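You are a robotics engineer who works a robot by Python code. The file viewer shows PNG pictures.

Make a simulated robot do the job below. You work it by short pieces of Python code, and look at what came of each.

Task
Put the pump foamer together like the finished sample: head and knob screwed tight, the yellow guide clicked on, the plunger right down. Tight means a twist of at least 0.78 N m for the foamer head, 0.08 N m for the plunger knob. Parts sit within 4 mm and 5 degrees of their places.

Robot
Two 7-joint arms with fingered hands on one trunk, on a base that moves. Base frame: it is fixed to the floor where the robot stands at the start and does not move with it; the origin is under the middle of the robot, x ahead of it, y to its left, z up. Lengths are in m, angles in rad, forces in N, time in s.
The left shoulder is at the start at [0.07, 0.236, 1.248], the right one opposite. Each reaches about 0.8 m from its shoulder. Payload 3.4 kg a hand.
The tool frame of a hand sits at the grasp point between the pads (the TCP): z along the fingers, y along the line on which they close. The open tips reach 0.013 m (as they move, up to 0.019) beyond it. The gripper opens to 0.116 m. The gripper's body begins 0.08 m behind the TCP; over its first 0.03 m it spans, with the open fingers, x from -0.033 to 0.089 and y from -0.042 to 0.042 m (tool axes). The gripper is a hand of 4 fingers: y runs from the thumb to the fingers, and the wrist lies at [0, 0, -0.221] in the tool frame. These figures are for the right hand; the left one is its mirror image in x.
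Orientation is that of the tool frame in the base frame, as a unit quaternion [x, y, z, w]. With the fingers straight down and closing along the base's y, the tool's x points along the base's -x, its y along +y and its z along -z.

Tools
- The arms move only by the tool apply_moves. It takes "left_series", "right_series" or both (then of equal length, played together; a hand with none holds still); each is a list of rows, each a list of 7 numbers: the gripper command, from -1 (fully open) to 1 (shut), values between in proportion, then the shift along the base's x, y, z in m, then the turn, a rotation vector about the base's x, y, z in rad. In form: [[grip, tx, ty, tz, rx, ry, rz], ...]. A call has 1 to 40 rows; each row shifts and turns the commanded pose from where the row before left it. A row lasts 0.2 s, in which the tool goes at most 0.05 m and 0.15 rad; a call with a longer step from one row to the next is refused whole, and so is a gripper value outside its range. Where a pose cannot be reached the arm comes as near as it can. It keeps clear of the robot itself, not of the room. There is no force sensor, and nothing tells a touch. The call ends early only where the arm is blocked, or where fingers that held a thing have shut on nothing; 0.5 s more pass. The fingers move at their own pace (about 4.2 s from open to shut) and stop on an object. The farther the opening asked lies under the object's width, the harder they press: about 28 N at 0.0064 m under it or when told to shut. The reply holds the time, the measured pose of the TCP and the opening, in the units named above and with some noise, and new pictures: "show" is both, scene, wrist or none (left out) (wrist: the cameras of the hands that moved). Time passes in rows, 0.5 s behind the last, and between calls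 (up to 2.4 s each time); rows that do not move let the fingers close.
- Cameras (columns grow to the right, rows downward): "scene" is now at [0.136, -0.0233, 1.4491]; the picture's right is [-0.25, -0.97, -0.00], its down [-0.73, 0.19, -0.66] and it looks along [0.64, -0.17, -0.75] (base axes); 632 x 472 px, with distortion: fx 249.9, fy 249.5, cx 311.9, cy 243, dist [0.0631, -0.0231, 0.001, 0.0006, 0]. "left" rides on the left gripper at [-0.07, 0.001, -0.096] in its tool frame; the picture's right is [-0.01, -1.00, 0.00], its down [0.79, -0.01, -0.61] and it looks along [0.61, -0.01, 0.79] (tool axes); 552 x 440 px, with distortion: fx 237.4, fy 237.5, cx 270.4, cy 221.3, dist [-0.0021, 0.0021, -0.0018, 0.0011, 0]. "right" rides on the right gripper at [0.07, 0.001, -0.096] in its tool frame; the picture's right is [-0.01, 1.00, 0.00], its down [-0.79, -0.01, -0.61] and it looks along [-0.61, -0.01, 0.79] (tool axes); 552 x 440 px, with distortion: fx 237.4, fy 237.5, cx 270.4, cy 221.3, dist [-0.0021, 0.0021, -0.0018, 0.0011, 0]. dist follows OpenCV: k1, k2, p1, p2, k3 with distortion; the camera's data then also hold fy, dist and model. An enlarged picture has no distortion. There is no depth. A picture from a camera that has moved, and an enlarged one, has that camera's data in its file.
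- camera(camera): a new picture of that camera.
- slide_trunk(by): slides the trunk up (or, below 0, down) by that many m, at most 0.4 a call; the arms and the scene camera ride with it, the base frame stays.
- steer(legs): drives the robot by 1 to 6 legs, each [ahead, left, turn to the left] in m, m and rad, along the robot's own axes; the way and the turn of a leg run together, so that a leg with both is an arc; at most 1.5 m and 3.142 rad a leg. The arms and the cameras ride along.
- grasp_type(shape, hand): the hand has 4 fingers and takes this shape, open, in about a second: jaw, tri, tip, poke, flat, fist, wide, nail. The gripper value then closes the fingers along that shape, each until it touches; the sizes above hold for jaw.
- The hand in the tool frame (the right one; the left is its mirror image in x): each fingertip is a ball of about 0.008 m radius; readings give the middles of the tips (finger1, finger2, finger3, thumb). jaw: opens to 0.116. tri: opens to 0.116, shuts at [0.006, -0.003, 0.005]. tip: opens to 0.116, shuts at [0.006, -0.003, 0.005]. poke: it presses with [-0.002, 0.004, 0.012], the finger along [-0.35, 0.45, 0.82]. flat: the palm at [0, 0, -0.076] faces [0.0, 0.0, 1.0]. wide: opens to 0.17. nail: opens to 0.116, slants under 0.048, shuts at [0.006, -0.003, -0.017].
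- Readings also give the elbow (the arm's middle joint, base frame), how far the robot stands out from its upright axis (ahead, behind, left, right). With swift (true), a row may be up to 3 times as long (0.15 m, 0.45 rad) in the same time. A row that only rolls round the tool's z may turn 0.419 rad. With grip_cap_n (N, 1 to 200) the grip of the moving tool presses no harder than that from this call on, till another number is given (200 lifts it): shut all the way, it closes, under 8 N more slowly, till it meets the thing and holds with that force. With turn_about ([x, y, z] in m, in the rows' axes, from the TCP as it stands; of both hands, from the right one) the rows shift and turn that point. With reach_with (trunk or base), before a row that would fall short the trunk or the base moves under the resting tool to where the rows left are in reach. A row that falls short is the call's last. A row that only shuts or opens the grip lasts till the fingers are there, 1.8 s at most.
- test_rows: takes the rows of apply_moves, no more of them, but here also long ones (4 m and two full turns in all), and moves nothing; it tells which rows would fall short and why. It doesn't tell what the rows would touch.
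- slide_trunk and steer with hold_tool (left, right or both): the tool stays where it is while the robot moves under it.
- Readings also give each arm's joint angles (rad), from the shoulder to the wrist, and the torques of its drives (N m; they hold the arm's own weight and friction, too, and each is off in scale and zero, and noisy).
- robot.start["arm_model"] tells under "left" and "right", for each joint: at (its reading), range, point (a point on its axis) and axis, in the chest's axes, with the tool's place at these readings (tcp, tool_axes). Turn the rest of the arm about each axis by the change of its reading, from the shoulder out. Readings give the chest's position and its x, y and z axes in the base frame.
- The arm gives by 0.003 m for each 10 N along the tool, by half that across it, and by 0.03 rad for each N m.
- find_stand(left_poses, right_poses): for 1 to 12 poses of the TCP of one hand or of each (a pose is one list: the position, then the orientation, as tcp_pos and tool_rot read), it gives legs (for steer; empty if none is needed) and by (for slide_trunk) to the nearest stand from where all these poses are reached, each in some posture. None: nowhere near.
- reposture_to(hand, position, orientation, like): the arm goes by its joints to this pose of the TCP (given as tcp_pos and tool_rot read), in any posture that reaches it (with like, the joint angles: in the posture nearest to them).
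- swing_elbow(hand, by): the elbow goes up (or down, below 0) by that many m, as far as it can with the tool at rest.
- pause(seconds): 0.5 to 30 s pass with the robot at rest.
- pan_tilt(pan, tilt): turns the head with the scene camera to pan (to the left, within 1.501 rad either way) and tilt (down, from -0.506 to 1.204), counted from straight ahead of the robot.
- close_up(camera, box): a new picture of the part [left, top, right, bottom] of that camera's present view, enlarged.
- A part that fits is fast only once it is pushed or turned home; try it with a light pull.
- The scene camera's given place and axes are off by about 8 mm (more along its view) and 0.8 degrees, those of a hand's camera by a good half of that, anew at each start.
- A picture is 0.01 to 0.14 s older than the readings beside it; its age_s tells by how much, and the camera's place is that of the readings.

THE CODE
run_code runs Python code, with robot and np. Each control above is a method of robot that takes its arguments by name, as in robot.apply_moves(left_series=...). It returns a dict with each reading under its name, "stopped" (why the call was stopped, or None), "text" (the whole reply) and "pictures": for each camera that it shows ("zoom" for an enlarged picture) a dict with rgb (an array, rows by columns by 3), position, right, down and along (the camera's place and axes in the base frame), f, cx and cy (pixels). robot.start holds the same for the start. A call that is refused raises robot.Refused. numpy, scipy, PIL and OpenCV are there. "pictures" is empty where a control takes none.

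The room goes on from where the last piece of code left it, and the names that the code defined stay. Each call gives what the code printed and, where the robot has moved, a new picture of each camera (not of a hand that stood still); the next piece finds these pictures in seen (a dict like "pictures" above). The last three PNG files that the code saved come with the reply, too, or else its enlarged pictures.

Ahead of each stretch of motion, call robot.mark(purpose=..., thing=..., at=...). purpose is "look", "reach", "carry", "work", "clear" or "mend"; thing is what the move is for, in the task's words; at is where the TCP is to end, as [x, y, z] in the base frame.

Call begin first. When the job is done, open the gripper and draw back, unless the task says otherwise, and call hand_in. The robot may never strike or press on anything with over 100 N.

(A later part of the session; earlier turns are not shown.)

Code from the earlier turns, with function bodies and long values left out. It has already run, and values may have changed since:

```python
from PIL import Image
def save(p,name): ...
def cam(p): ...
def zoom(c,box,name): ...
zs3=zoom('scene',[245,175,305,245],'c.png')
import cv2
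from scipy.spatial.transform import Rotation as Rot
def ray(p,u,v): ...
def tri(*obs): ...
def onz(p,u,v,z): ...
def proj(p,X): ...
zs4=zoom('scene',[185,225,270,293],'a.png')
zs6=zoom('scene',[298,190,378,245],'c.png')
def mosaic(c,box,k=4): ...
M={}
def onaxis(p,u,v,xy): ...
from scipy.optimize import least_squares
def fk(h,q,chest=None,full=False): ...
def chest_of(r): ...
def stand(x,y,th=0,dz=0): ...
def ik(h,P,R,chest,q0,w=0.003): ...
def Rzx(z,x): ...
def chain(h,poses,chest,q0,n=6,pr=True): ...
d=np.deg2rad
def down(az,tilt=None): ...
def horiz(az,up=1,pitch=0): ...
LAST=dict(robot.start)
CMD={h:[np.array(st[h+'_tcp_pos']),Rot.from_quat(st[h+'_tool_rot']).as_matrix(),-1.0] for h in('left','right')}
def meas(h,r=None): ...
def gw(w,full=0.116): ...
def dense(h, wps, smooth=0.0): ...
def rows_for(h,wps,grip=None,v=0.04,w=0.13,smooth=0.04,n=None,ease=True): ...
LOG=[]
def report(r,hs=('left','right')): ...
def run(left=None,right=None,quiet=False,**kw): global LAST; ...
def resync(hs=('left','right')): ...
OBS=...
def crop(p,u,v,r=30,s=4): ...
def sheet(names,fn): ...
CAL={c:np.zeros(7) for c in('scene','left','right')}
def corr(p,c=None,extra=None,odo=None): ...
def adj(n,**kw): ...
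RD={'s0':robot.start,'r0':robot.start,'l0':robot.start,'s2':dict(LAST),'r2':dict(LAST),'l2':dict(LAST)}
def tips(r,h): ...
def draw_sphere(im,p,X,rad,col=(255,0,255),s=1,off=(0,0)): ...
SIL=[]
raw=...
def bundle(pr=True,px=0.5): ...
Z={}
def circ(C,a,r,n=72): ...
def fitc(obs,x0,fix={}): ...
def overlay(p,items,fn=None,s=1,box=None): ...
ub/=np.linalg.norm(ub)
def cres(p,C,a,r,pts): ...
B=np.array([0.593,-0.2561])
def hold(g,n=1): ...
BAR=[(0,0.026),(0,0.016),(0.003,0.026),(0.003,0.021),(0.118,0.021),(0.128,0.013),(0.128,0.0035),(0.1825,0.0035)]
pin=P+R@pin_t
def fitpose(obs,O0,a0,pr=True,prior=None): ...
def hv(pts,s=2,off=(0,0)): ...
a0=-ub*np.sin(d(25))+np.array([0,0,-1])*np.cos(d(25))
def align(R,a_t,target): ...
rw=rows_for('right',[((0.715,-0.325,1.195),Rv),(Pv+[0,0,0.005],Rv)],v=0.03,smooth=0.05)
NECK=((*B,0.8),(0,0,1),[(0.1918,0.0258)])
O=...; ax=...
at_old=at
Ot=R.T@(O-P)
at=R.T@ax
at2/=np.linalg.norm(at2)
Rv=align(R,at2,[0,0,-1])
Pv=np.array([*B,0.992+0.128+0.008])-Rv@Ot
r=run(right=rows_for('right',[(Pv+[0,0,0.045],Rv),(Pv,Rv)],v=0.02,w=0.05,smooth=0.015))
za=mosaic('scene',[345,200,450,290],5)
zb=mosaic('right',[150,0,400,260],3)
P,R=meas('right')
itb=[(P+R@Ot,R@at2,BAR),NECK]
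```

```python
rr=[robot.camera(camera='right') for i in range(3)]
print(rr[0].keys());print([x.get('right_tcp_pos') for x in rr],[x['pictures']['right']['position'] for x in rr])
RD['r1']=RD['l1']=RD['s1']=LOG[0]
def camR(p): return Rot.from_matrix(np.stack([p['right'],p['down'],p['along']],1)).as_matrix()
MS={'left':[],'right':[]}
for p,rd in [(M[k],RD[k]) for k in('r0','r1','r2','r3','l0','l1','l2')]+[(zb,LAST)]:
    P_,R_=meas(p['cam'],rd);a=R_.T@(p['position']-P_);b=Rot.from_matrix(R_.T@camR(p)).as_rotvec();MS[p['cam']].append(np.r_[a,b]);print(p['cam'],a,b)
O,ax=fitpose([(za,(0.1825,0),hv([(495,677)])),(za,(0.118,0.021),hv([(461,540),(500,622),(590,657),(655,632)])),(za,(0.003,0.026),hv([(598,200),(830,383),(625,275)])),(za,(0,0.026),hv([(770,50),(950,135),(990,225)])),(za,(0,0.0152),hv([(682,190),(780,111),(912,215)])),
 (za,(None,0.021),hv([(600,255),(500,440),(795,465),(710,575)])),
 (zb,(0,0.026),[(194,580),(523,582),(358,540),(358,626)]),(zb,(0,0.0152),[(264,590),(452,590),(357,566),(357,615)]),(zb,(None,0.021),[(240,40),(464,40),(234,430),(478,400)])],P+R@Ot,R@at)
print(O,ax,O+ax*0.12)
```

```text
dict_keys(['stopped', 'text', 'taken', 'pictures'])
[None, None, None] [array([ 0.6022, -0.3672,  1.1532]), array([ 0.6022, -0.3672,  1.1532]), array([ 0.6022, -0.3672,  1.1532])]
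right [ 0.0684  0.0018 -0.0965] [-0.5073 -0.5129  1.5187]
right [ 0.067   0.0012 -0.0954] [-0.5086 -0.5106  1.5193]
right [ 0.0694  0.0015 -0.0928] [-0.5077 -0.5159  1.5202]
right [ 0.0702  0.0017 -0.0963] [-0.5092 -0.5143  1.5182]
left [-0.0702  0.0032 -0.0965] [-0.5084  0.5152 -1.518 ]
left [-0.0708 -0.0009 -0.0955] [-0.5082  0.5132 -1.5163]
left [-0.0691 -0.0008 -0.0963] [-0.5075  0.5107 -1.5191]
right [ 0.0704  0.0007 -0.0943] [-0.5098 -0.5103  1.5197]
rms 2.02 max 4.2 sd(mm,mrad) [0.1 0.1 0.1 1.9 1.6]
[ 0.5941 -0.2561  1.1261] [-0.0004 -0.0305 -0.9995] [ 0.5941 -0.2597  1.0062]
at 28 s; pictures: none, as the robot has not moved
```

```python
MNT={'right':(np.array([0.070,0.001,-0.096]),Rot.from_rotvec([-0.5083,-0.5129,1.5184]).as_matrix()),'left':(np.array([-0.070,0.001,-0.096]),Rot.from_rotvec([-0.5083,0.5129,-1.5184]).as_matrix())}
def tcp_from(p):
    t,Rm=MNT[p['cam']];R=camR(p)@Rm.T;return p['position']-R@t,R
def now(h):
    p=robot.camera(camera=h)['pictures'][h];p['cam']=h;return tcp_from(p)
def resync(hs=('left','right')):
    for h in hs: CMD[h][0],CMD[h][1]=now(h)
def report(r,hs=('left','right')):
    print('t',r.get('time_s'),'stopped',r['stopped'],'trunk',r.get('trunk travel left (down, up)'))
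    for h in hs:
        P,R=now(h)
        print(h,'P',P,'dP(mm)',((P-CMD[h][0])*1000).round(1),'dR',Rot.from_matrix(R@CMD[h][1].T).as_rotvec().round(4),'w',r[h+'_width'],'\n   q',r[h+'_joint angles'],'tau',r[h+'_joint torques'],'elbow',r[h+'_elbow'],'\n   tips',r[h+'_fingertips'])
SIL0=list(SIL);SIL=[];i=0
for (k,h,r_,s_),dd in raw.items():
    P_,R_=tcp_from(M[h[0]+k[1]]);T=P_+np.array(RD[k][h+'_fingertips'])@R_.T
    for j,pts in dd.items():
        for _ in pts: SIL.append((k,T[j],*SIL0[i][2:]));i+=1
OBS['mNL']['r3']=(694,511)
res=bundle();CAL.update(res[0]);PTS=res[3]
print({k:(v*1000).round(2) for k,v in res[2].items()})
NOBS=[(Z['neck_s'],[(276,225),(300,281),(391,313),(447,255),(438,208),(355,159),(305,176)]),
 (Z['neck_r'],[(168,245),(200,199),(270,178),(340,198),(368,240),(335,289),(265,308),(200,292)]),
 (M['r1'],[(98,240),(140,192),(143,320),(230,357),(283,300),(255,248),(195,204)]),(zs6,[(349,218),(400,173),(504,230),(453,278)])]
print(fitc(NOBS,[0.595,-0.255,0.99,0.026]))
BOBS=[(za,(0.1825,0),hv([(495,677)])),(za,(0.118,0.021),hv([(461,540),(500,622),(590,657),(655,632)])),(za,(0.003,0.026),hv([(598,200),(830,383),(625,275)])),(za,(0,0.026),hv([(770,50),(950,135),(990,225)])),(za,(0,0.0152),hv([(682,190),(780,111),(912,215)])),
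 (za,(None,0.021),hv([(600,255),(500,440),(795,465),(710,575)])),
 (zb,(0,0.026),[(194,580),(523,582),(358,540),(358,626)]),(zb,(0,0.0152),[(264,590),(452,590),(357,566),(357,615)]),(zb,(None,0.021),[(240,40),(464,40),(234,430),(478,400)])]
O,ax=fitpose(BOBS,O,ax);print(O,ax,O+ax*0.12)
```

```text
cost 97.63450522195691 rms px 0.3702576922157418 sil rms mm 0.6009867550887286 dr -0.0007991876971073307
scene [-0.3 -3.4 12.4  4.3  4.8  3.5 -0. ] +- [0.5 0.4 0.4 0.6 0.7 0.4 0. ]
left [-1.7 -3.7  0.5  0.1  1.6 -3.1 -0. ] +- [0.3 0.4 0.5 1.  0.7 0.6 0. ]
right [ 0.6  5.5 -2.  -8.  -0.   2.7  0. ] +- [0.3 0.4 0.5 0.5 0.5 0.6 0. ]
tNL [0.4544 0.283  0.8002] [0.2 0.3 0.6]
tNR [ 0.5109 -0.4867  0.8002] [0.3 0.3 0.5]
tFR [ 0.9449 -0.4547  0.8002] [0.4 0.3 0.6]
tFL [0.888  0.3146 0.8003] [0.4 0.4 0.6]
mFL [ 0.8638 -0.1745  0.803 ] [0.5 0.3 0.6]
mFR [ 0.8817 -0.4143  0.803 ] [0.3 0.3 0.6]
mNR [ 0.7422 -0.4243  0.8029] [0.3 0.3 0.6]
mNL [ 0.7242 -0.1849  0.8031] [0.3 0.2 0.6]
sA [0.6295 0.267  0.8397] [0.3 0.3 0.6]
sD [0.6469 0.2755 0.84  ] [0.3 0.3 0.6]
sC [0.7039 0.1587 0.84  ] [0.3 0.2 0.6]
sB [0.6866 0.1502 0.8396] [0.3 0.2 0.6]
guide [ 0.8546 -0.0442  0.8146] [0.3 0.3 0.6]
head [0.6749 0.1065 0.8518] [0.3 0.2 0.7]
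rodtip [ 0.8427 -0.3747  0.8343] [0.4 0.4 0.6]
tubetip [ 0.7737 -0.3904  0.8343] [0.3 0.3 0.6]
board [ 0.7311 -0.5159  0.8062] [0.3 0.3 0.6]
ydisk [ 0.6423 -0.5726  0.8171] [0.3 0.3 0.7]
out l1 head [0.4294 1.4841]
{'l0': array([ 0.04, -0.08, -0.05, -0.18, -0.09,  0.01]), 'l1': array([ 0.12,  0.09,  0.27, -0.35, -0.83,  0.05]), 'l2': array([-0.12, -0.16, -0.19,  0.25,  0.54, -0.04]), 'r0': array([-0.02,  0.29, -0.03,  0.39,  0.1 ,  0.2 ]), 'r1': array([ 0.06, -0.2 , -0.01, -0.17,  0.02, -0.45]), 'r2': array([-0.08,  0.3 ,  0.13,  0.39, -0.16,  0.31]), 'r3': array([ 0.43, -0.02, -0.07, -0.04, -0.24, -0.1 ]), 's0': array([-0.04,  0.09, -0.13, -0.07, -0.  ,  0.02]), 's1': array([-0.16,  0.02,  0.17, -0.07,  0.01,  0.14]), 's2': array([ 0.22, -0.07, -0.09,  0.09,  0.01, -0.2 ])}
(array([ 0.5937, -0.2556,  0.991 ,  0.0258]), np.float64(2.150334304558695))
rms 1.4 max 3.5 sd(mm,mrad) [0.1 0.1 0.1 1.7 1.6]
[ 0.595  -0.2556  1.1254] [ 0.0012 -0.0284 -0.9996] [ 0.5951 -0.259   1.0055]
at 28 s; pictures: none, as the robot has not moved
```

```python
B=np.array([0.5937,-0.2556]);ZN=0.9912;NECK=((*B,0.8),(0,0,1),[(ZN-0.8,0.0258)])
resync(['right']);P,R=now('right');Ot=R.T@(O-P);at=R.T@(ax+[0,-0.006,0]);at/=np.linalg.norm(at)
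Rv=align(R,at,[0,0,-1]);f_=lambda z:np.array([*B,z])-Rv@Ot
rw=rows_for('right',[(f_(1.119),Rv),(f_(1.0205),Rv)],v=0.012,w=0.02,smooth=0.003)
r=run(right=rw)
za=mosaic('scene',[335,225,440,315],5)
P,R=now('right')
itb=[(P+R@Ot,R@at,BAR),NECK];print(itb[0][:2])
overlay(za,itb,'a.png',2);
```

```text
t 31.6 stopped None trunk [-0.755, 0.185]
right P [ 0.5932 -0.2496  1.0242] dP(mm) [-0.5  2.   1.9] dR [-0.0016  0.0013  0.0001] w 0.0307 
   q [0.853, 1.189, -1.031, 2.258, -1.251, 1.148, 0.6] tau [8.13, 3.02, 3.28, 0.91, 0.73, -0.38, -0.06] elbow [0.3705, -0.5984, 1.1791] 
   tips [[0.0189, 0.0263, 0.0055], [-0.0192, 0.021, 0.0041], [-0.0187, -0.02, 0.0035], [0.0178, -0.0252, 0.0049]]
(array([ 0.5932, -0.2536,  1.0224]), array([-0.0013, -0.0016, -1.    ]))
at 32 s; pictures: scene, right, a.png
```

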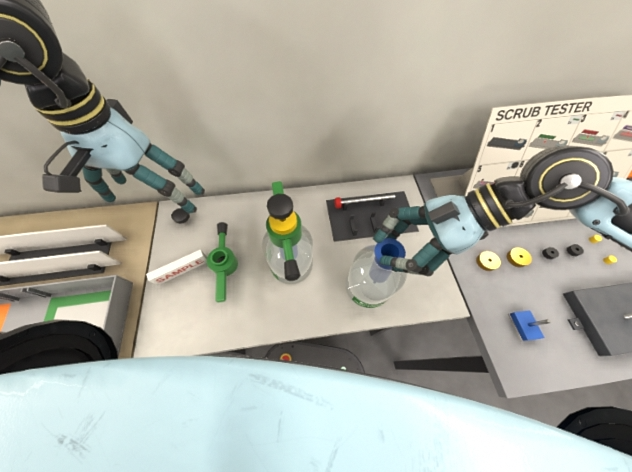

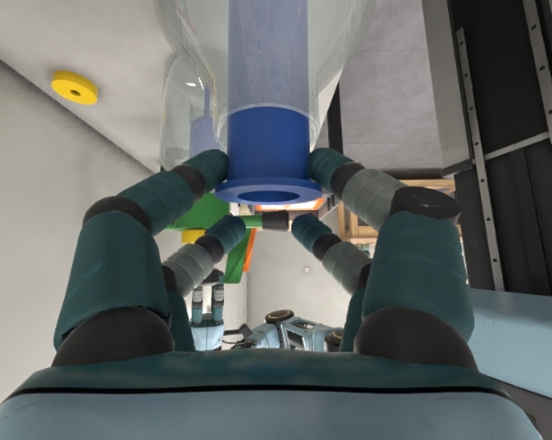

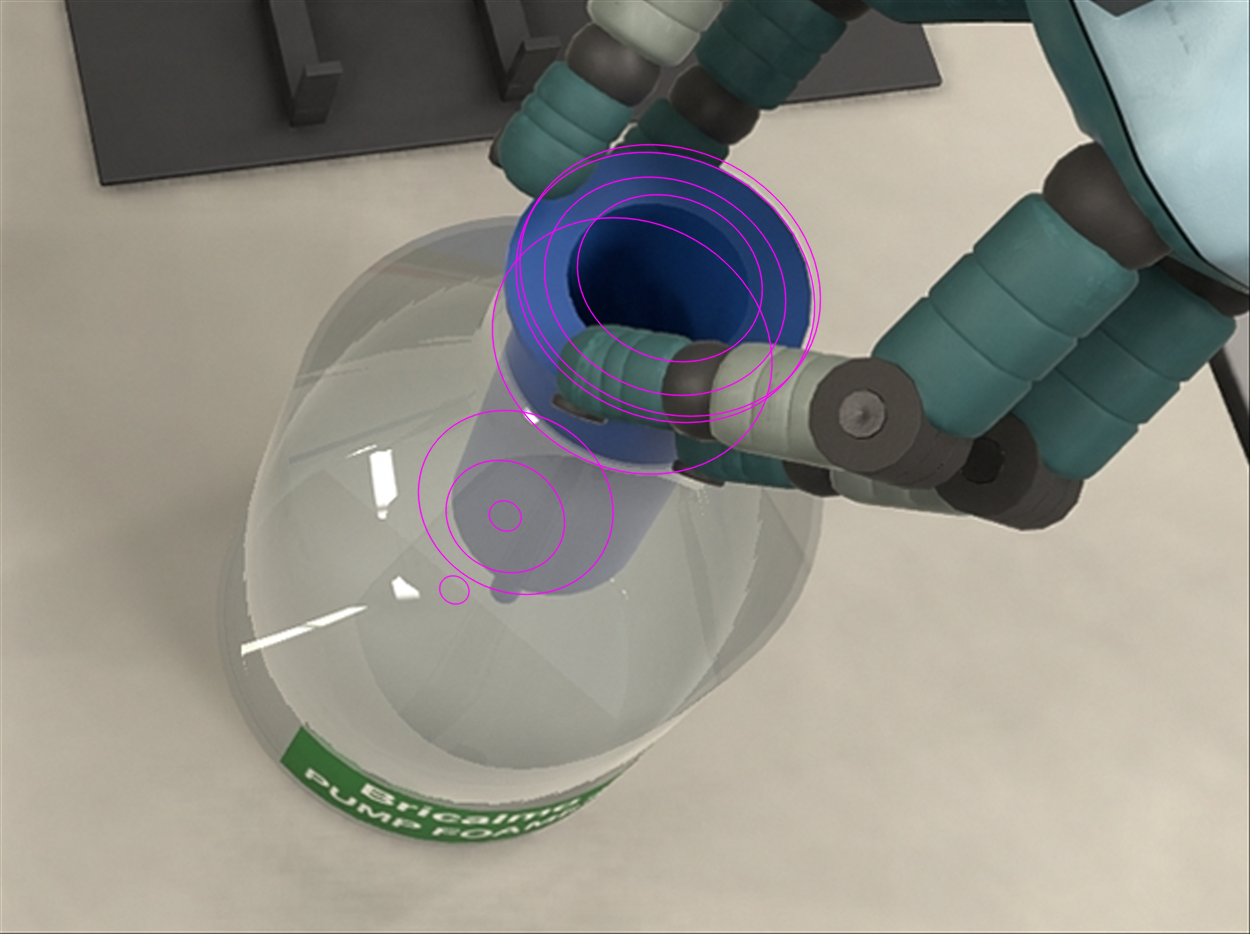

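```python
resync(['right'])
robot.mark(purpose='clear',thing='blue pump barrel',at=[0.579,-0.339,0.895])
rel=[[gw(0.030),0,-0.003,-0.002,0,0,0],[gw(0.040),0,0,-0.001,0,0,0]]+hold(gw(0.048))+hold(gw(0.056))+hold(gw(0.08))
r=run(right=rel)
save(mosaic('scene',[335,225,440,315],5),'a.png')
AZ=80;Rh=horiz(AZ,-1,15);hd=np.array([np.cos(d(AZ)),np.sin(d(AZ)),0])
Pw=np.array([*B,0.895])-hd*0.085
rw=rows_for('right',[(np.array([*B,1.02])-hd*0.08,horiz(AZ+8,-1,38)),(Pw,Rh)],grip=-1,v=0.03,smooth=0.04)
print(len(rw),robot.test_rows(right_series=rw)['text'])
chain('right',[('wait',Pw,Rh),('hold',np.array([*B,0.895]),Rh)],chest_of(LAST),LAST['right_joint angles']);
```

```text
t 34.1 stopped None trunk [-0.755, 0.185]
right P [ 0.5929 -0.2518  1.021 ] dP(mm) [-0.3  0.8 -0.2] dR [-0.0008 -0.0011  0.0011] w 0.078 
   q [0.848, 1.192, -1.033, 2.255, -1.25, 1.147, 0.59] tau [8.1, 3.21, 3.21, 0.74, 0.56, -0.33, -0.07] elbow [0.3657, -0.5964, 1.1773] 
   tips [[0.019, 0.0468, 0.0052], [-0.0186, 0.0483, 0.0047], [-0.0189, -0.0475, 0.0037], [0.0183, -0.0483, 0.0034]]
9 every row is in reach
right fingertips at the last pose, as now bent (base frame): [[0.532, -0.332, 0.874], [0.533, -0.322, 0.911], [0.627, -0.339, 0.911], [0.626, -0.349, 0.876]]
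wait [ 0.28  1.24 -1.03  1.67 -0.43  1.06 -0.6 ] err 0.0000 worst 0.0000 elbow [ 0.31  -0.588  1.146]
hold [ 0.33  1.12 -1.09  1.8  -0.55  0.84 -0.47] err 0.0000 worst 0.0000 elbow [ 0.326 -0.575  1.119]
at 34 s; pictures: scene, right, a.png
```

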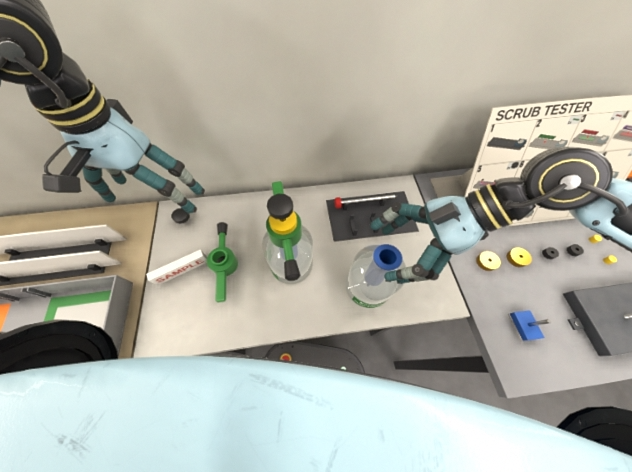

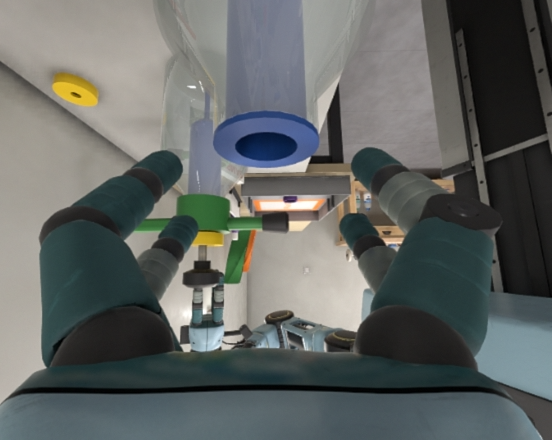

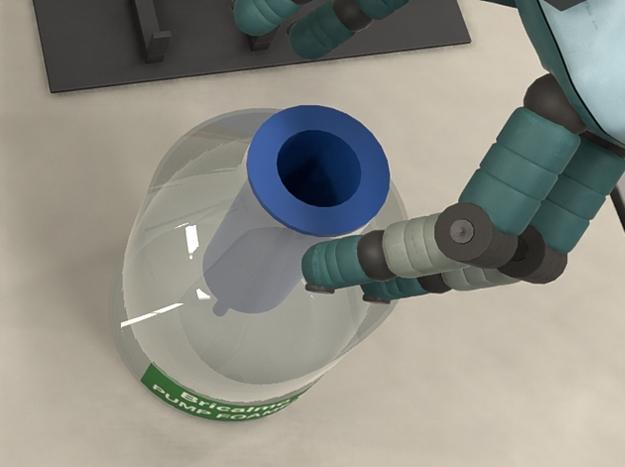

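```python
from scipy.ndimage import map_coordinates,gaussian_filter
def edges(p,C,a,r,w=6,n=60,mask=None,minc=6):
    q=corr(p);uv=proj(q,circ(C,a,r,n+1))[:-1];im=gaussian_filter(p['rgb'].astype(float),(0.8,0.8,0));out=[]
    s=np.arange(-w,w+0.01,0.25)
    for i in range(n):
        t=uv[(i+1)%n]-uv[i-1];t/=np.linalg.norm(t);nn=np.array([-t[1],t[0]])
        pts=uv[i]+s[:,None]*nn
        if pts.min()<2 or pts[:,0].max()>im.shape[1]-3 or pts[:,1].max()>im.shape[0]-3: continue
        if mask and not mask(*uv[i]): continue
        pr=np.mean([np.stack([map_coordinates(im[...,c],[pts[:,1]+k*t[1],pts[:,0]+k*t[0]],order=1) for c in range(3)],1) for k in(-1,0,1)],0)
        g=np.linalg.norm(pr[4:]-pr[:-4],axis=1);j=g.argmax()
        if g[j]>minc and 0<j<len(g)-1:
            lo,hi=max(0,j-4),min(len(g),j+5);ww=np.maximum(g[lo:hi]-0.6*g[j],0);jj=(np.arange(lo,hi)@ww)/ww.sum()
            out.append(tuple(uv[i]+np.interp(jj+2,np.arange(len(s)),s)*nn))
    return out
def fitc(obs,x0,fix={}):
    Q=[corr(p) for p,_ in obs];x0=np.array(x0,float)
    def f(dx):
        x=x0+dx;return np.concatenate([cres(q,x[:3],[0,0,1],x[3],pts) for q,(p,pts) in zip(Q,obs) if len(pts)]+[[(x[i]-v)*1e6 for i,v in fix.items()]])
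    s=least_squares(f,np.zeros(4),x_scale=0.001,loss='soft_l1',f_scale=1.0);return x0+s.x,float(np.median(np.abs(s.fun)).round(2))
def autoc(ps,x0,w=8,fix={},masks=None):
    x=np.array(x0,float);masks=masks or [None]*len(ps)
    for ww in(w,max(3,w/2)):
        x,e=fitc([(p,edges(p,x[:3],[0,0,1],x[3],ww,mask=m)) for p,m in zip(ps,masks)],x,fix)
    return x,e
Z['fl_s']=mosaic('scene',[335,225,440,315],5);Z['fl_r']=mosaic('right',[198,90,336,200],4);Z['sam_r']=mosaic('right',[120,185,300,300],5)
fl=autoc([Z['fl_s'],Z['fl_r']],[*B,0.9942,0.0152],10);print(fl)
print(autoc([Z['fl_s']],[*B,0.9942,0.026],8,fix={2:0.9942}),autoc([Z['fl_s']],[*B,0.9942,0.0152],8,fix={2:0.9942}))
SAM=[(0.1786,0.0333),(0.2176,0.0333),(0.2176,0.025),(0.2316,0.025),(0.252,0.01),(0.261,0.022),(0.279,0.022)]
its=[(fl[0][:3],(0,0,-1),BAR),((0.660,-0.068,0.8),(0,0,1),SAM)]
overlay(Z['fl_s'],its[:1],'a.png',1.5);overlay(Z['fl_r'],its[:1],'b.png',2);overlay(Z['sam_r'],its[1:],'c.png',1.5);
```

```text
(array([ 0.5941, -0.2562,  0.9932,  0.0156]), 0.23)
(array([ 0.5932, -0.2553,  0.9942,  0.0264]), 0.52) (array([ 0.5939, -0.2558,  0.9942,  0.0154]), 0.07)
at 34 s; pictures: a.png, b.png, c.png
```

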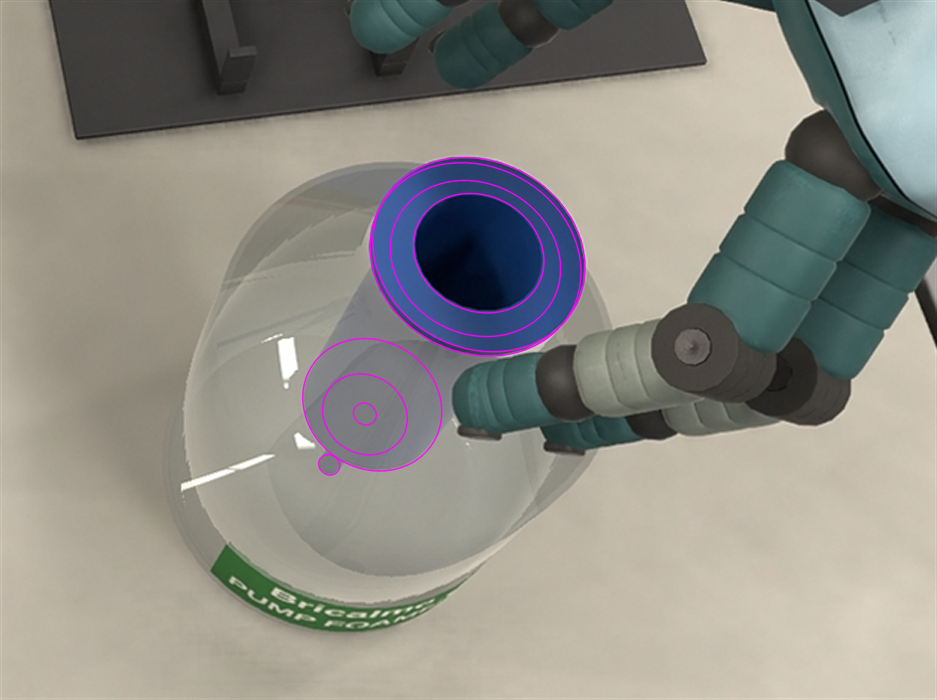

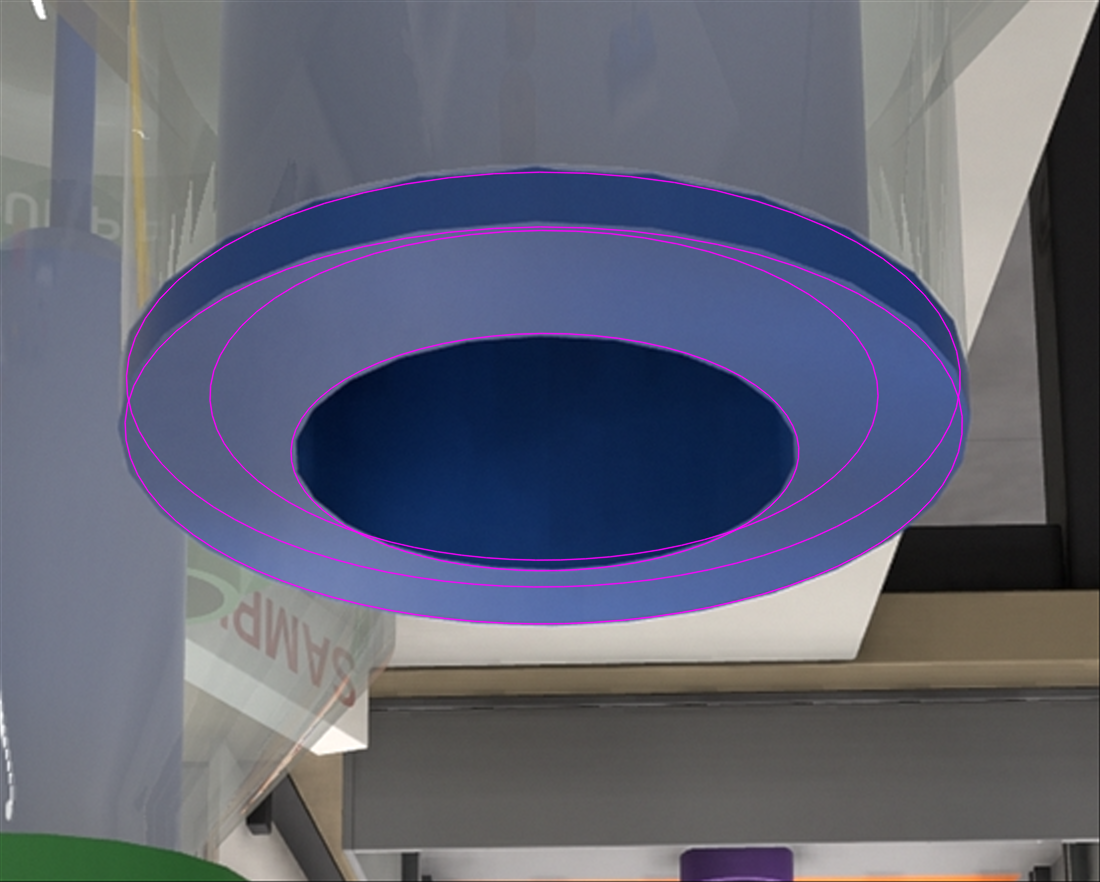

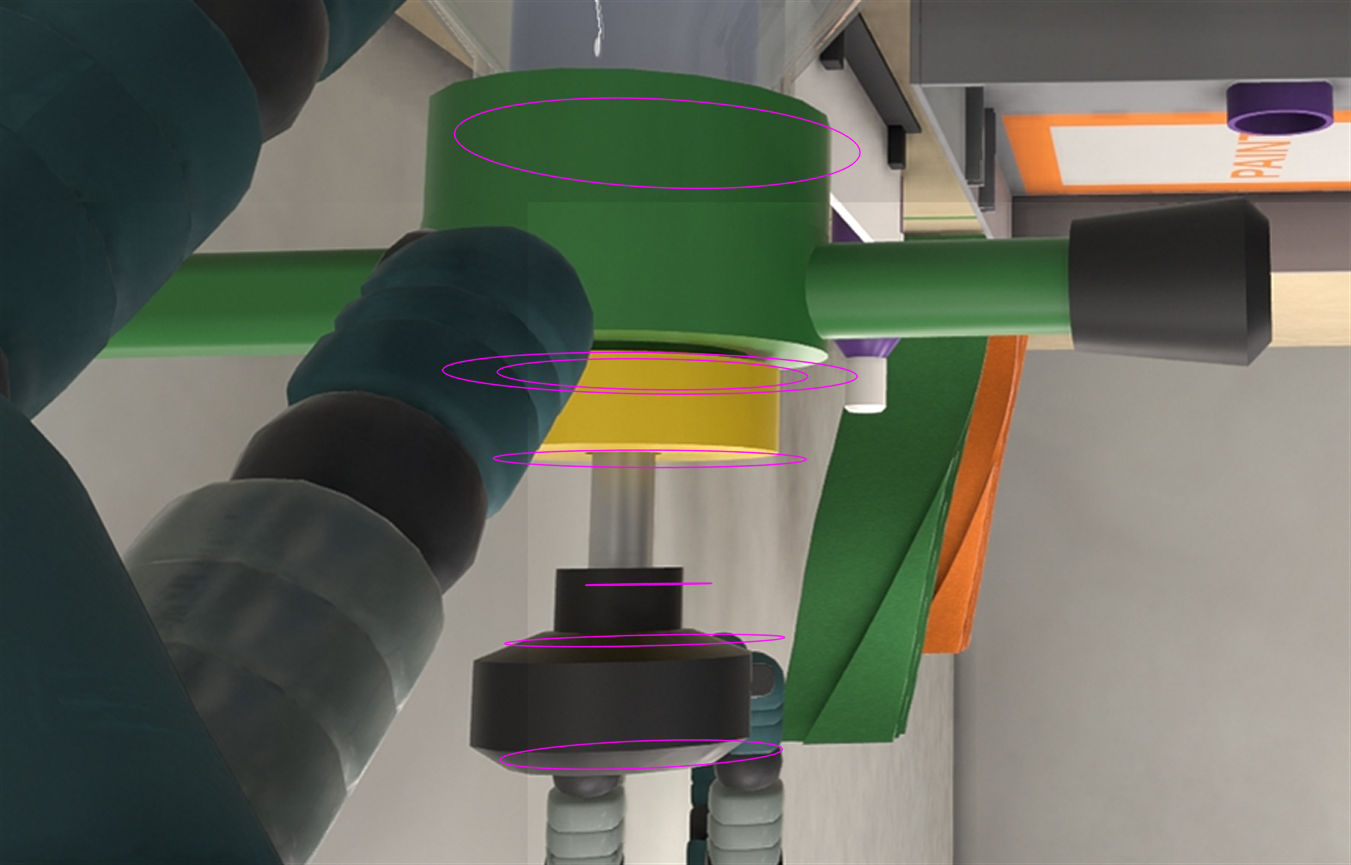

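```python
B=np.array([0.5941,-0.2562]);ZF=0.9932
hc=autoc([M['l2'],M['s2'],zs4],[0.6755,0.1064,0.851,0.016],5);print(hc)
H0=hc[0][:2]
print('handle tip',tri((corr(M['s2']),508,755),(corr(M['s0']),431,731),(corr(M['l0']),530,157)),'nozzle',tri((corr(M['s2']),513,453),(corr(M['l2']),1071,680),(corr(M['r2']),631,1252)))
SX=np.array([0.6645,-0.069]);q=corr(Z['sam_r'])
print(fitc([(zs3,[(251,170),(382,163),(318,208),(350,130)]),(M['s2'],[(697,430),(809,428),(753,477)]),(Z['sam_r'],hv([(779,454),(620,444),(690,461)],1.5))],[0.664,-0.069,1.03,0.025]))
for n,uv in dict(hb=(828,120),ht=(828,355),gt=(779,454),kb=(683,568),kc0=(750,657),kc1=(749,735),kt=(610,773)).items(): print(n,onaxis(q,uv[0]/1.5,uv[1]/1.5,SX))
def segd(p,a,b):
    t=np.clip((p-a)@(b-a)/((b-a)@(b-a)),0,1);return np.linalg.norm(p-a-t*(b-a))
SG=[PTS[k][:2] for k in('sA','sB','sC','sD')]
for phi in (20,25,28,31,35):
    ex=np.array([np.cos(d(phi)),np.sin(d(phi))]);ey=np.array([-ex[1],ex[0]])
    print(phi,[round(min(segd(H0+0.019*ex+y*ey,SG[i],SG[i-1]) for i in range(4)),4) for y in(0.036,0.046,0.056,0.066)])
resync(['left'])
for phi in (29,):
    rwl=rows_for('left',[((*H0,0.93),down(phi)),((*H0,0.833),down(phi))],grip=gw(0.078),smooth=0.04)
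    print(robot.test_rows(left_series=rwl)['text'])
    chain('left',[('a',(*H0,0.93),down(phi)),('b',(*H0,0.833),down(phi))],chest_of(LAST),LAST['left_joint angles'])
```

```text
(array([0.6755, 0.1063, 0.8521, 0.0159]), 0.34)
handle tip (array([0.5721, 0.0979, 0.8325]), [0.0003, 0.0004, 0.0006]) nozzle (array([0.7818, 0.1142, 0.8296]), [0.0023, 0.0012, 0.0019])
(array([ 0.664 , -0.0672,  1.0305,  0.025 ]), 0.48)
hb [ 0.6323 -0.0656  0.973 ]
ht [ 0.6317 -0.0656  1.0141]
gt [ 0.6396 -0.0657  1.0308]
kb [ 0.6547 -0.0672  1.0495]
kc0 [ 0.6436 -0.066   1.0641]
kc1 [ 0.6435 -0.066   1.0766]
kt [ 0.665  -0.0691  1.0819]
20 [np.float64(0.0066), np.float64(0.0055), np.float64(0.0045), np.float64(0.0034)]
25 [np.float64(0.0096), np.float64(0.0094), np.float64(0.0092), np.float64(0.0091)]
28 [np.float64(0.0115), np.float64(0.0118), np.float64(0.0122), np.float64(0.0125)]
31 [np.float64(0.0135), np.float64(0.0143), np.float64(0.0152), np.float64(0.016)]
35 [np.float64(0.0161), np.float64(0.0177), np.float64(0.0192), np.float64(0.0208)]
every row is in reach
left fingertips at the last pose, as now bent (base frame): [[0.691, 0.039, 0.828], [0.724, 0.057, 0.828], [0.66, 0.173, 0.828], [0.627, 0.154, 0.828]]
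a [-0.02  0.83 -0.17  2.33 -2.26  1.94  2.97] err 0.0000 worst 0.0000 elbow [0.477 0.319 1.06 ]
b [-0.13  0.8  -0.31  2.14 -2.45  1.66  2.89] err 0.0000 worst 0.0000 elbow [0.453 0.314 1.049]
at 34 s; pictures: scene
```

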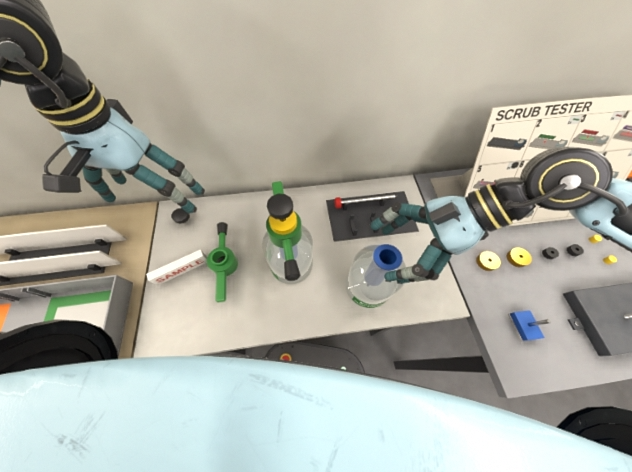

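```python
SX=np.array([0.664,-0.0675])
resync()
Pw=np.array([*B,0.895])-hd*0.085
rwr=rows_for('right',[(np.array([*B,1.02])-hd*0.085,horiz(AZ+6,-1,38)),(Pw,Rh)],grip=-1,v=0.03,smooth=0.04)
rwl=rows_for('left',[((*H0,0.93),down(30)),((*H0,0.885),down(30))],grip=gw(0.076),smooth=0.04,n=len(rwr))
t=robot.test_rows(left_series=rwl,right_series=rwr)['text'];print(t)
if t.startswith('every row'):
    robot.mark(purpose='reach',thing='foamer head',at=[float(H0[0]),float(H0[1]),0.832])
    r=run(rwl,rwr)
    M['l4']=mosaic('left',[100,0,440,240],3);RD['l4']=dict(LAST)
    HEAD=[(0,0.0333),(0.041,0.0333),(0.041,0.02),(0.052,0.02),(0.052,0.016)]
    im=overlay(M['l4'],[((*H0,0.8),(0,0,1),HEAD)])
    P,R=now('left')
    for X in P+np.array(LAST['left_fingertips'])@R.T: draw_sphere(im,corr(M['l4']),np.array([X[0],X[1],0.84]),0.008,(255,0,0))
    Image.fromarray(im).save('a.png')
```

```text
every row is in reach
left fingertips at the last pose, as now bent (base frame): [[0.692, 0.039, 0.88], [0.725, 0.058, 0.88], [0.659, 0.172, 0.88], [0.626, 0.153, 0.88]]
right fingertips at the last pose, as now bent (base frame): [[0.533, -0.333, 0.874], [0.534, -0.323, 0.911], [0.628, -0.341, 0.911], [0.626, -0.35, 0.876]]
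t 37.6 stopped None trunk [-0.755, 0.185]
left P [0.6757 0.1066 0.8853] dP(mm) [0.2 0.2 0.3] dR [-0.0022  0.002  -0.0014] w 0.0753 
   q [-0.079, 0.894, -0.262, 2.269, -2.3, 1.759, 2.988] tau [5.02, 5.7, 3.62, 3.81, 0.06, -0.05, 0.02] elbow [0.4661, 0.3291, 1.0717] 
   tips [[-0.0188, 0.0457, 0.0047], [0.0193, 0.0468, 0.0053], [0.0187, -0.0463, 0.0046], [-0.0191, -0.0457, 0.0052]]
right P [ 0.5772 -0.3394  0.8939] dP(mm) [-2.2  0.5 -1.1] dR [ 0.      0.0023 -0.003 ] w 0.1156 
   q [0.382, 1.265, -1.166, 1.681, -0.372, 1.037, -0.642] tau [6.49, 6.66, 2.59, 1.2, 0.61, 0.49, -0.11] elbow [0.3154, -0.5919, 1.1547] 
   tips [[0.019, 0.0665, 0.005], [-0.0183, 0.0659, 0.0059], [-0.0191, -0.0663, 0.0035], [0.0172, -0.0666, 0.0052]]
at 38 s; pictures: scene, right, left, a.png
```

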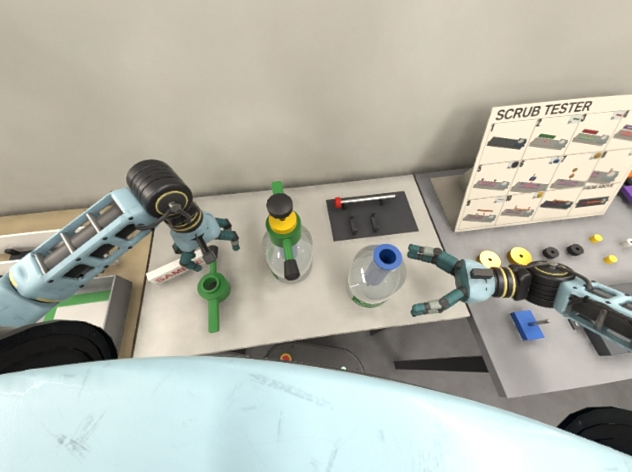

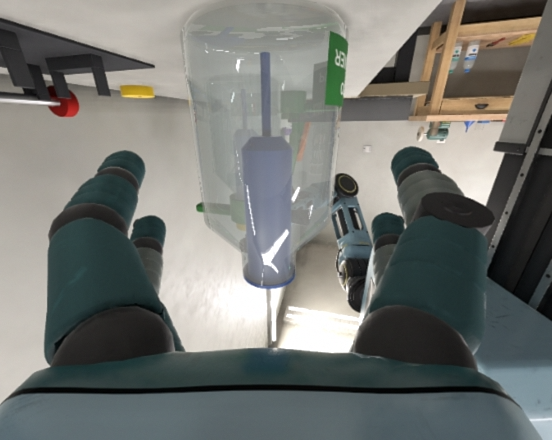

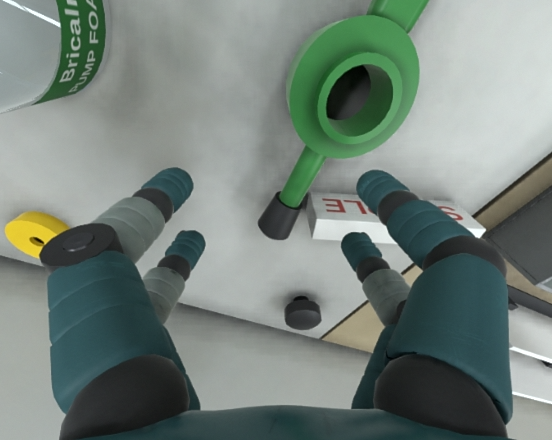

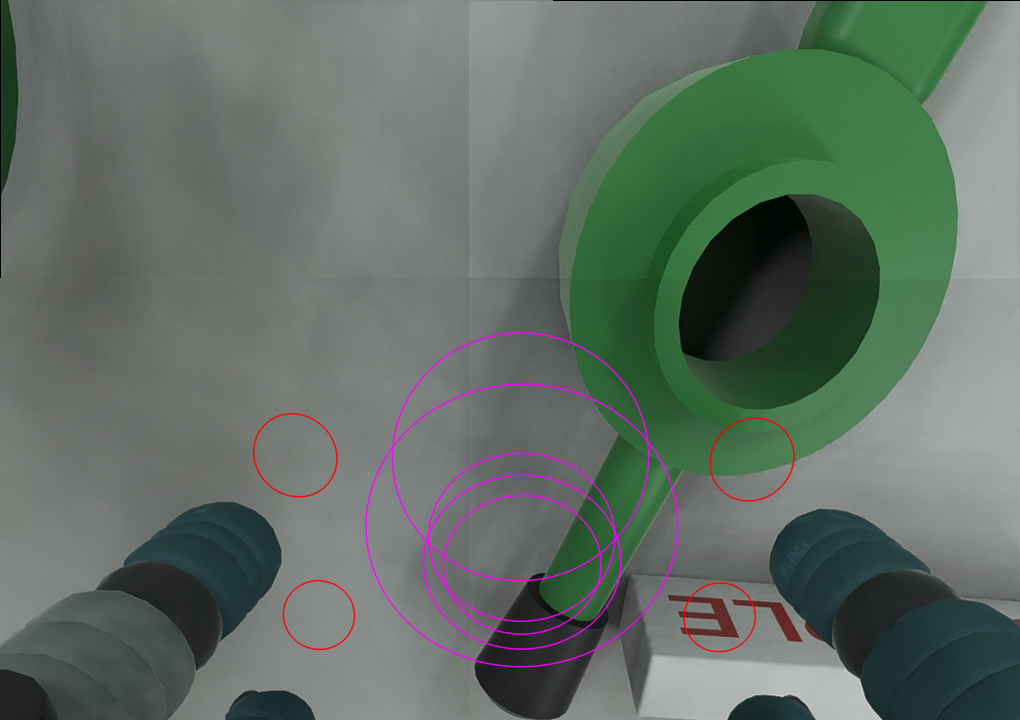

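```python
M['s4']=mosaic('scene',[135,190,330,340],4)
g=onz(corr(M['l4']),779,301,0.852);print(g)
hc=autoc([M['l4'],M['s4']],[g[0],g[1],0.852,0.016],10);print(hc)
H1=hc[0][:2]
im=overlay(M['s4'],[((*H1,0.8),(0,0,1),HEAD),((*SX,0.8),(0,0,1),[(0.2305,0.025)])],s=1.6)
for k in('sA','sB','sC','sD'):
    u,v=proj(corr(M['s4']),PTS[k])[0]*1.6;cv2.drawMarker(im,(int(u),int(v)),(255,0,0),cv2.MARKER_CROSS,9,1)
Image.fromarray(im).save('a.png')
M['l4']=mosaic('left',[0,0,500,345],3)
im=overlay(M['l4'],[((*H1,0.8),(0,0,1),HEAD),((0.8546,-0.0442,0.8),(0,0,1),[(0,0.025),(0.0146,0.025)]),((0.8203,0.234,0.8),(0,0,1),[(0,0.01),(0.014,0.022),(0.0275,0.022)])])
for k in('sA','sB','sC','sD','tFL'):
    u,v=proj(corr(M['l4']),PTS[k])[0];cv2.drawMarker(im,(int(u),int(v)),(255,0,0),cv2.MARKER_CROSS,9,1)
Image.fromarray(im).save('b.png')
```

```text
[0.6121 0.1166 0.852 ]
(array([0.6132, 0.1224, 0.8388, 0.0175]), 0.4)
at 38 s; pictures: a.png, b.png
```

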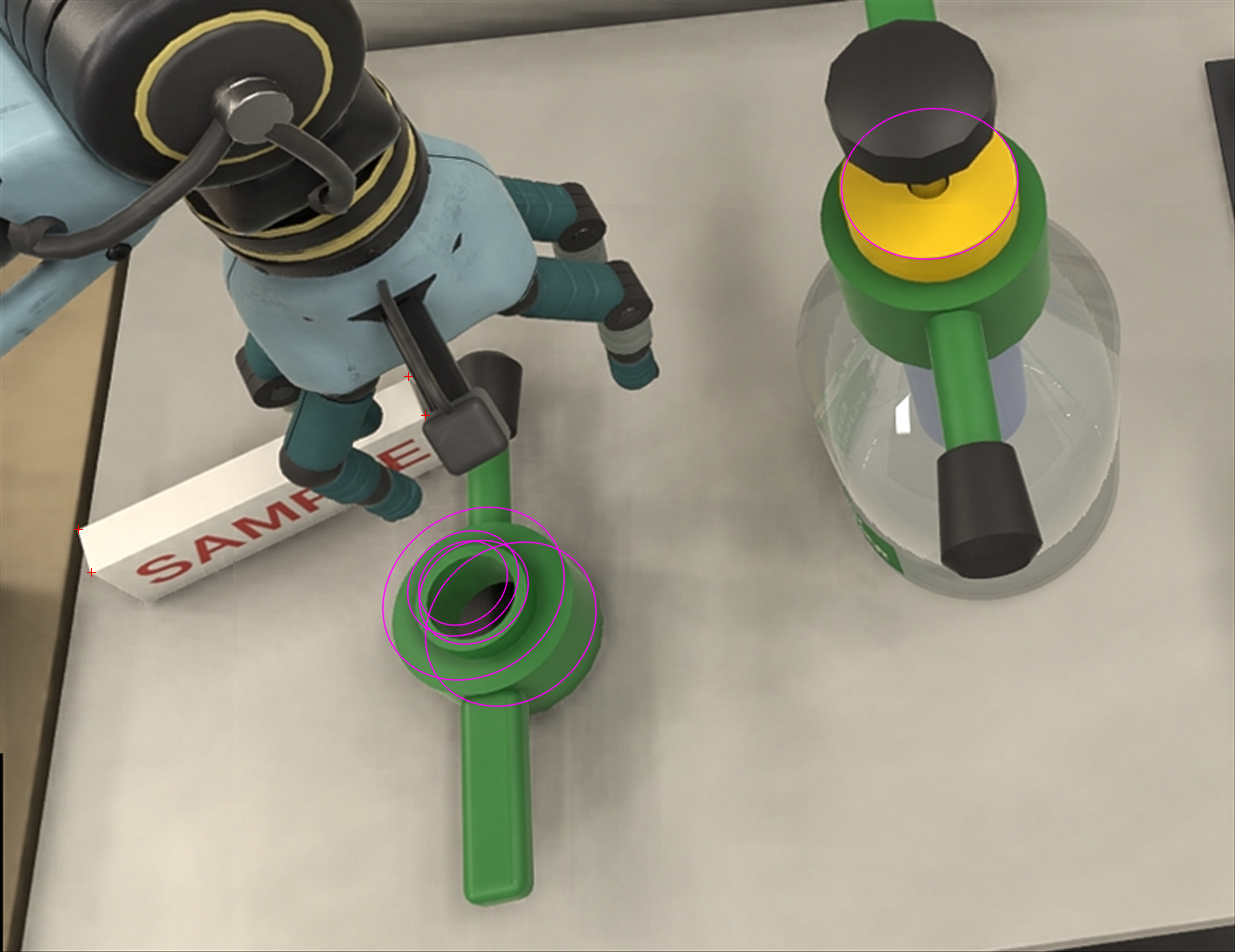

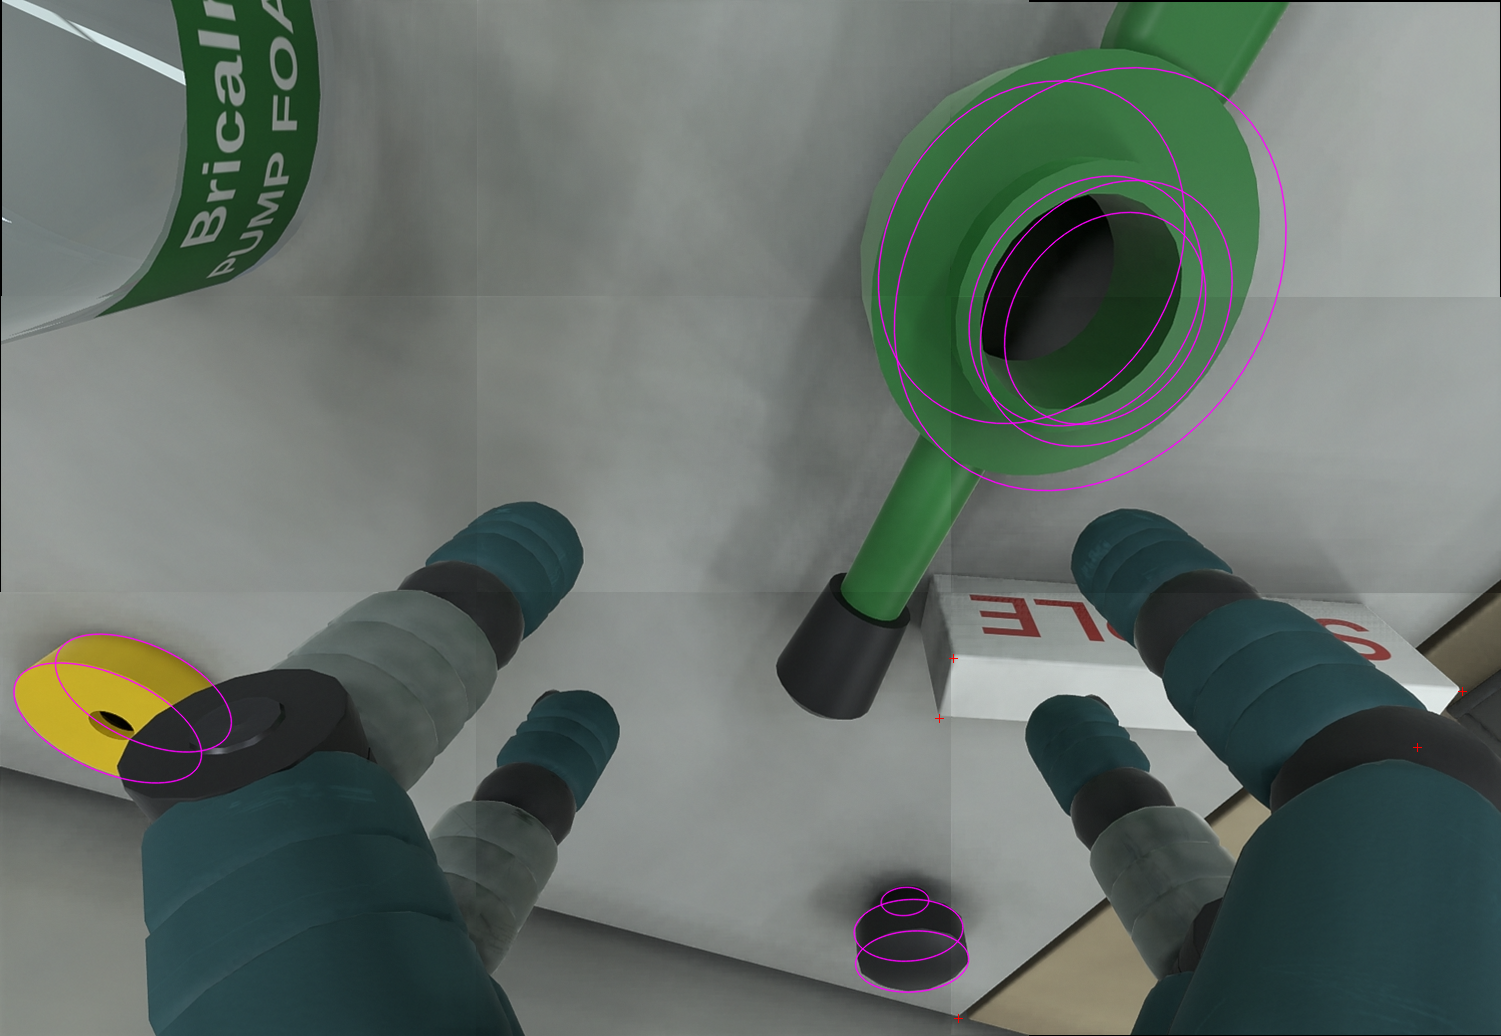

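```python
hc=fitc([(M['l4'],[(981,325),(1181,280),(1105,194),(1060,409),(1010,245),(1150,365)]),(M['s4'],hv([(427,607),(515,588),(478,554),(463,641)],1.6))],[0.611,0.117,0.852,0.016]);print(hc)
hc=autoc([M['l4'],M['s4']],hc[0],4);print(hc)
hb=autoc([M['l4'],M['s4']],[*hc[0][:2],0.840,0.033],5);print(hb)
H1=hc[0][:2];ht=onz(corr(M['s4']),498/1.6,897/1.6,0.8325);print(ht,np.degrees(np.arctan2(*(ht[:2]-H1)[::-1])))
M['r4']=mosaic('right',[0,0,480,330],3)
im=overlay(M['r4'],[((*B,ZF),(0,0,-1),BAR),((*B,0.8),(0,0,1),[(0.006,0.054),(0.06,0.054),(0.13,0.054)]),((0.8546,-0.0442,0.8),(0,0,1),[(0,0.025),(0.0146,0.025)])])
for k in('mNL','tNL'):
    u,v=proj(corr(M['r4']),PTS[k])[0];cv2.drawMarker(im,(int(u),int(v)),(255,0,0),cv2.MARKER_CROSS,9,1);print(k,u,v)
Image.fromarray(im).save('a.png')
OBS['sB']['l4']=(953,657);OBS['sC']['l4']=(939,717);OBS['sA']['l4']=(1460,691);OBS['tFL']['l4']=(958,1019);OBS['guide']['l4']=(111,724)
OBS['sA']['s4']=(91/1.6,572/1.6);OBS['sD']['s4']=(79/1.6,529/1.6)
OBS['head1']=dict(l4=tuple(proj(corr(M['l4']),autoc([M['l4']],hc[0],4,fix={2:0.852})[0][:3])[0]),s4=tuple(proj(corr(M['s4']),autoc([M['s4']],hc[0],4,fix={2:0.852})[0][:3])[0]))
for k in('l2','l1','s1','s2'): OBS['head'][k]=tuple(proj(corr(M[k]),autoc([M[k]],[*H0,0.852,0.016],3,fix={2:0.852})[0][:3])[0])
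for k in('mNL','tNL'): OBS[k]['r4']=tuple(proj(corr(M['r4']),PTS[k])[0])
sheet(['sA','sB','sC','sD','tFL','guide','mNL','tNL'],'b.png')
```

```text
(array([0.6132, 0.1236, 0.8361, 0.0178]), 0.28)
(array([0.6132, 0.1228, 0.8378, 0.0176]), 0.33)
(array([0.6189, 0.1327, 0.8042, 0.0351]), 0.07)
[0.5043 0.1044 0.8325] -170.4315780588259
mNL 475.0076313683421 207.20245164641506
tNL 1074.6329630938235 292.14610671690235
at 38 s; pictures: a.png, b.png
```

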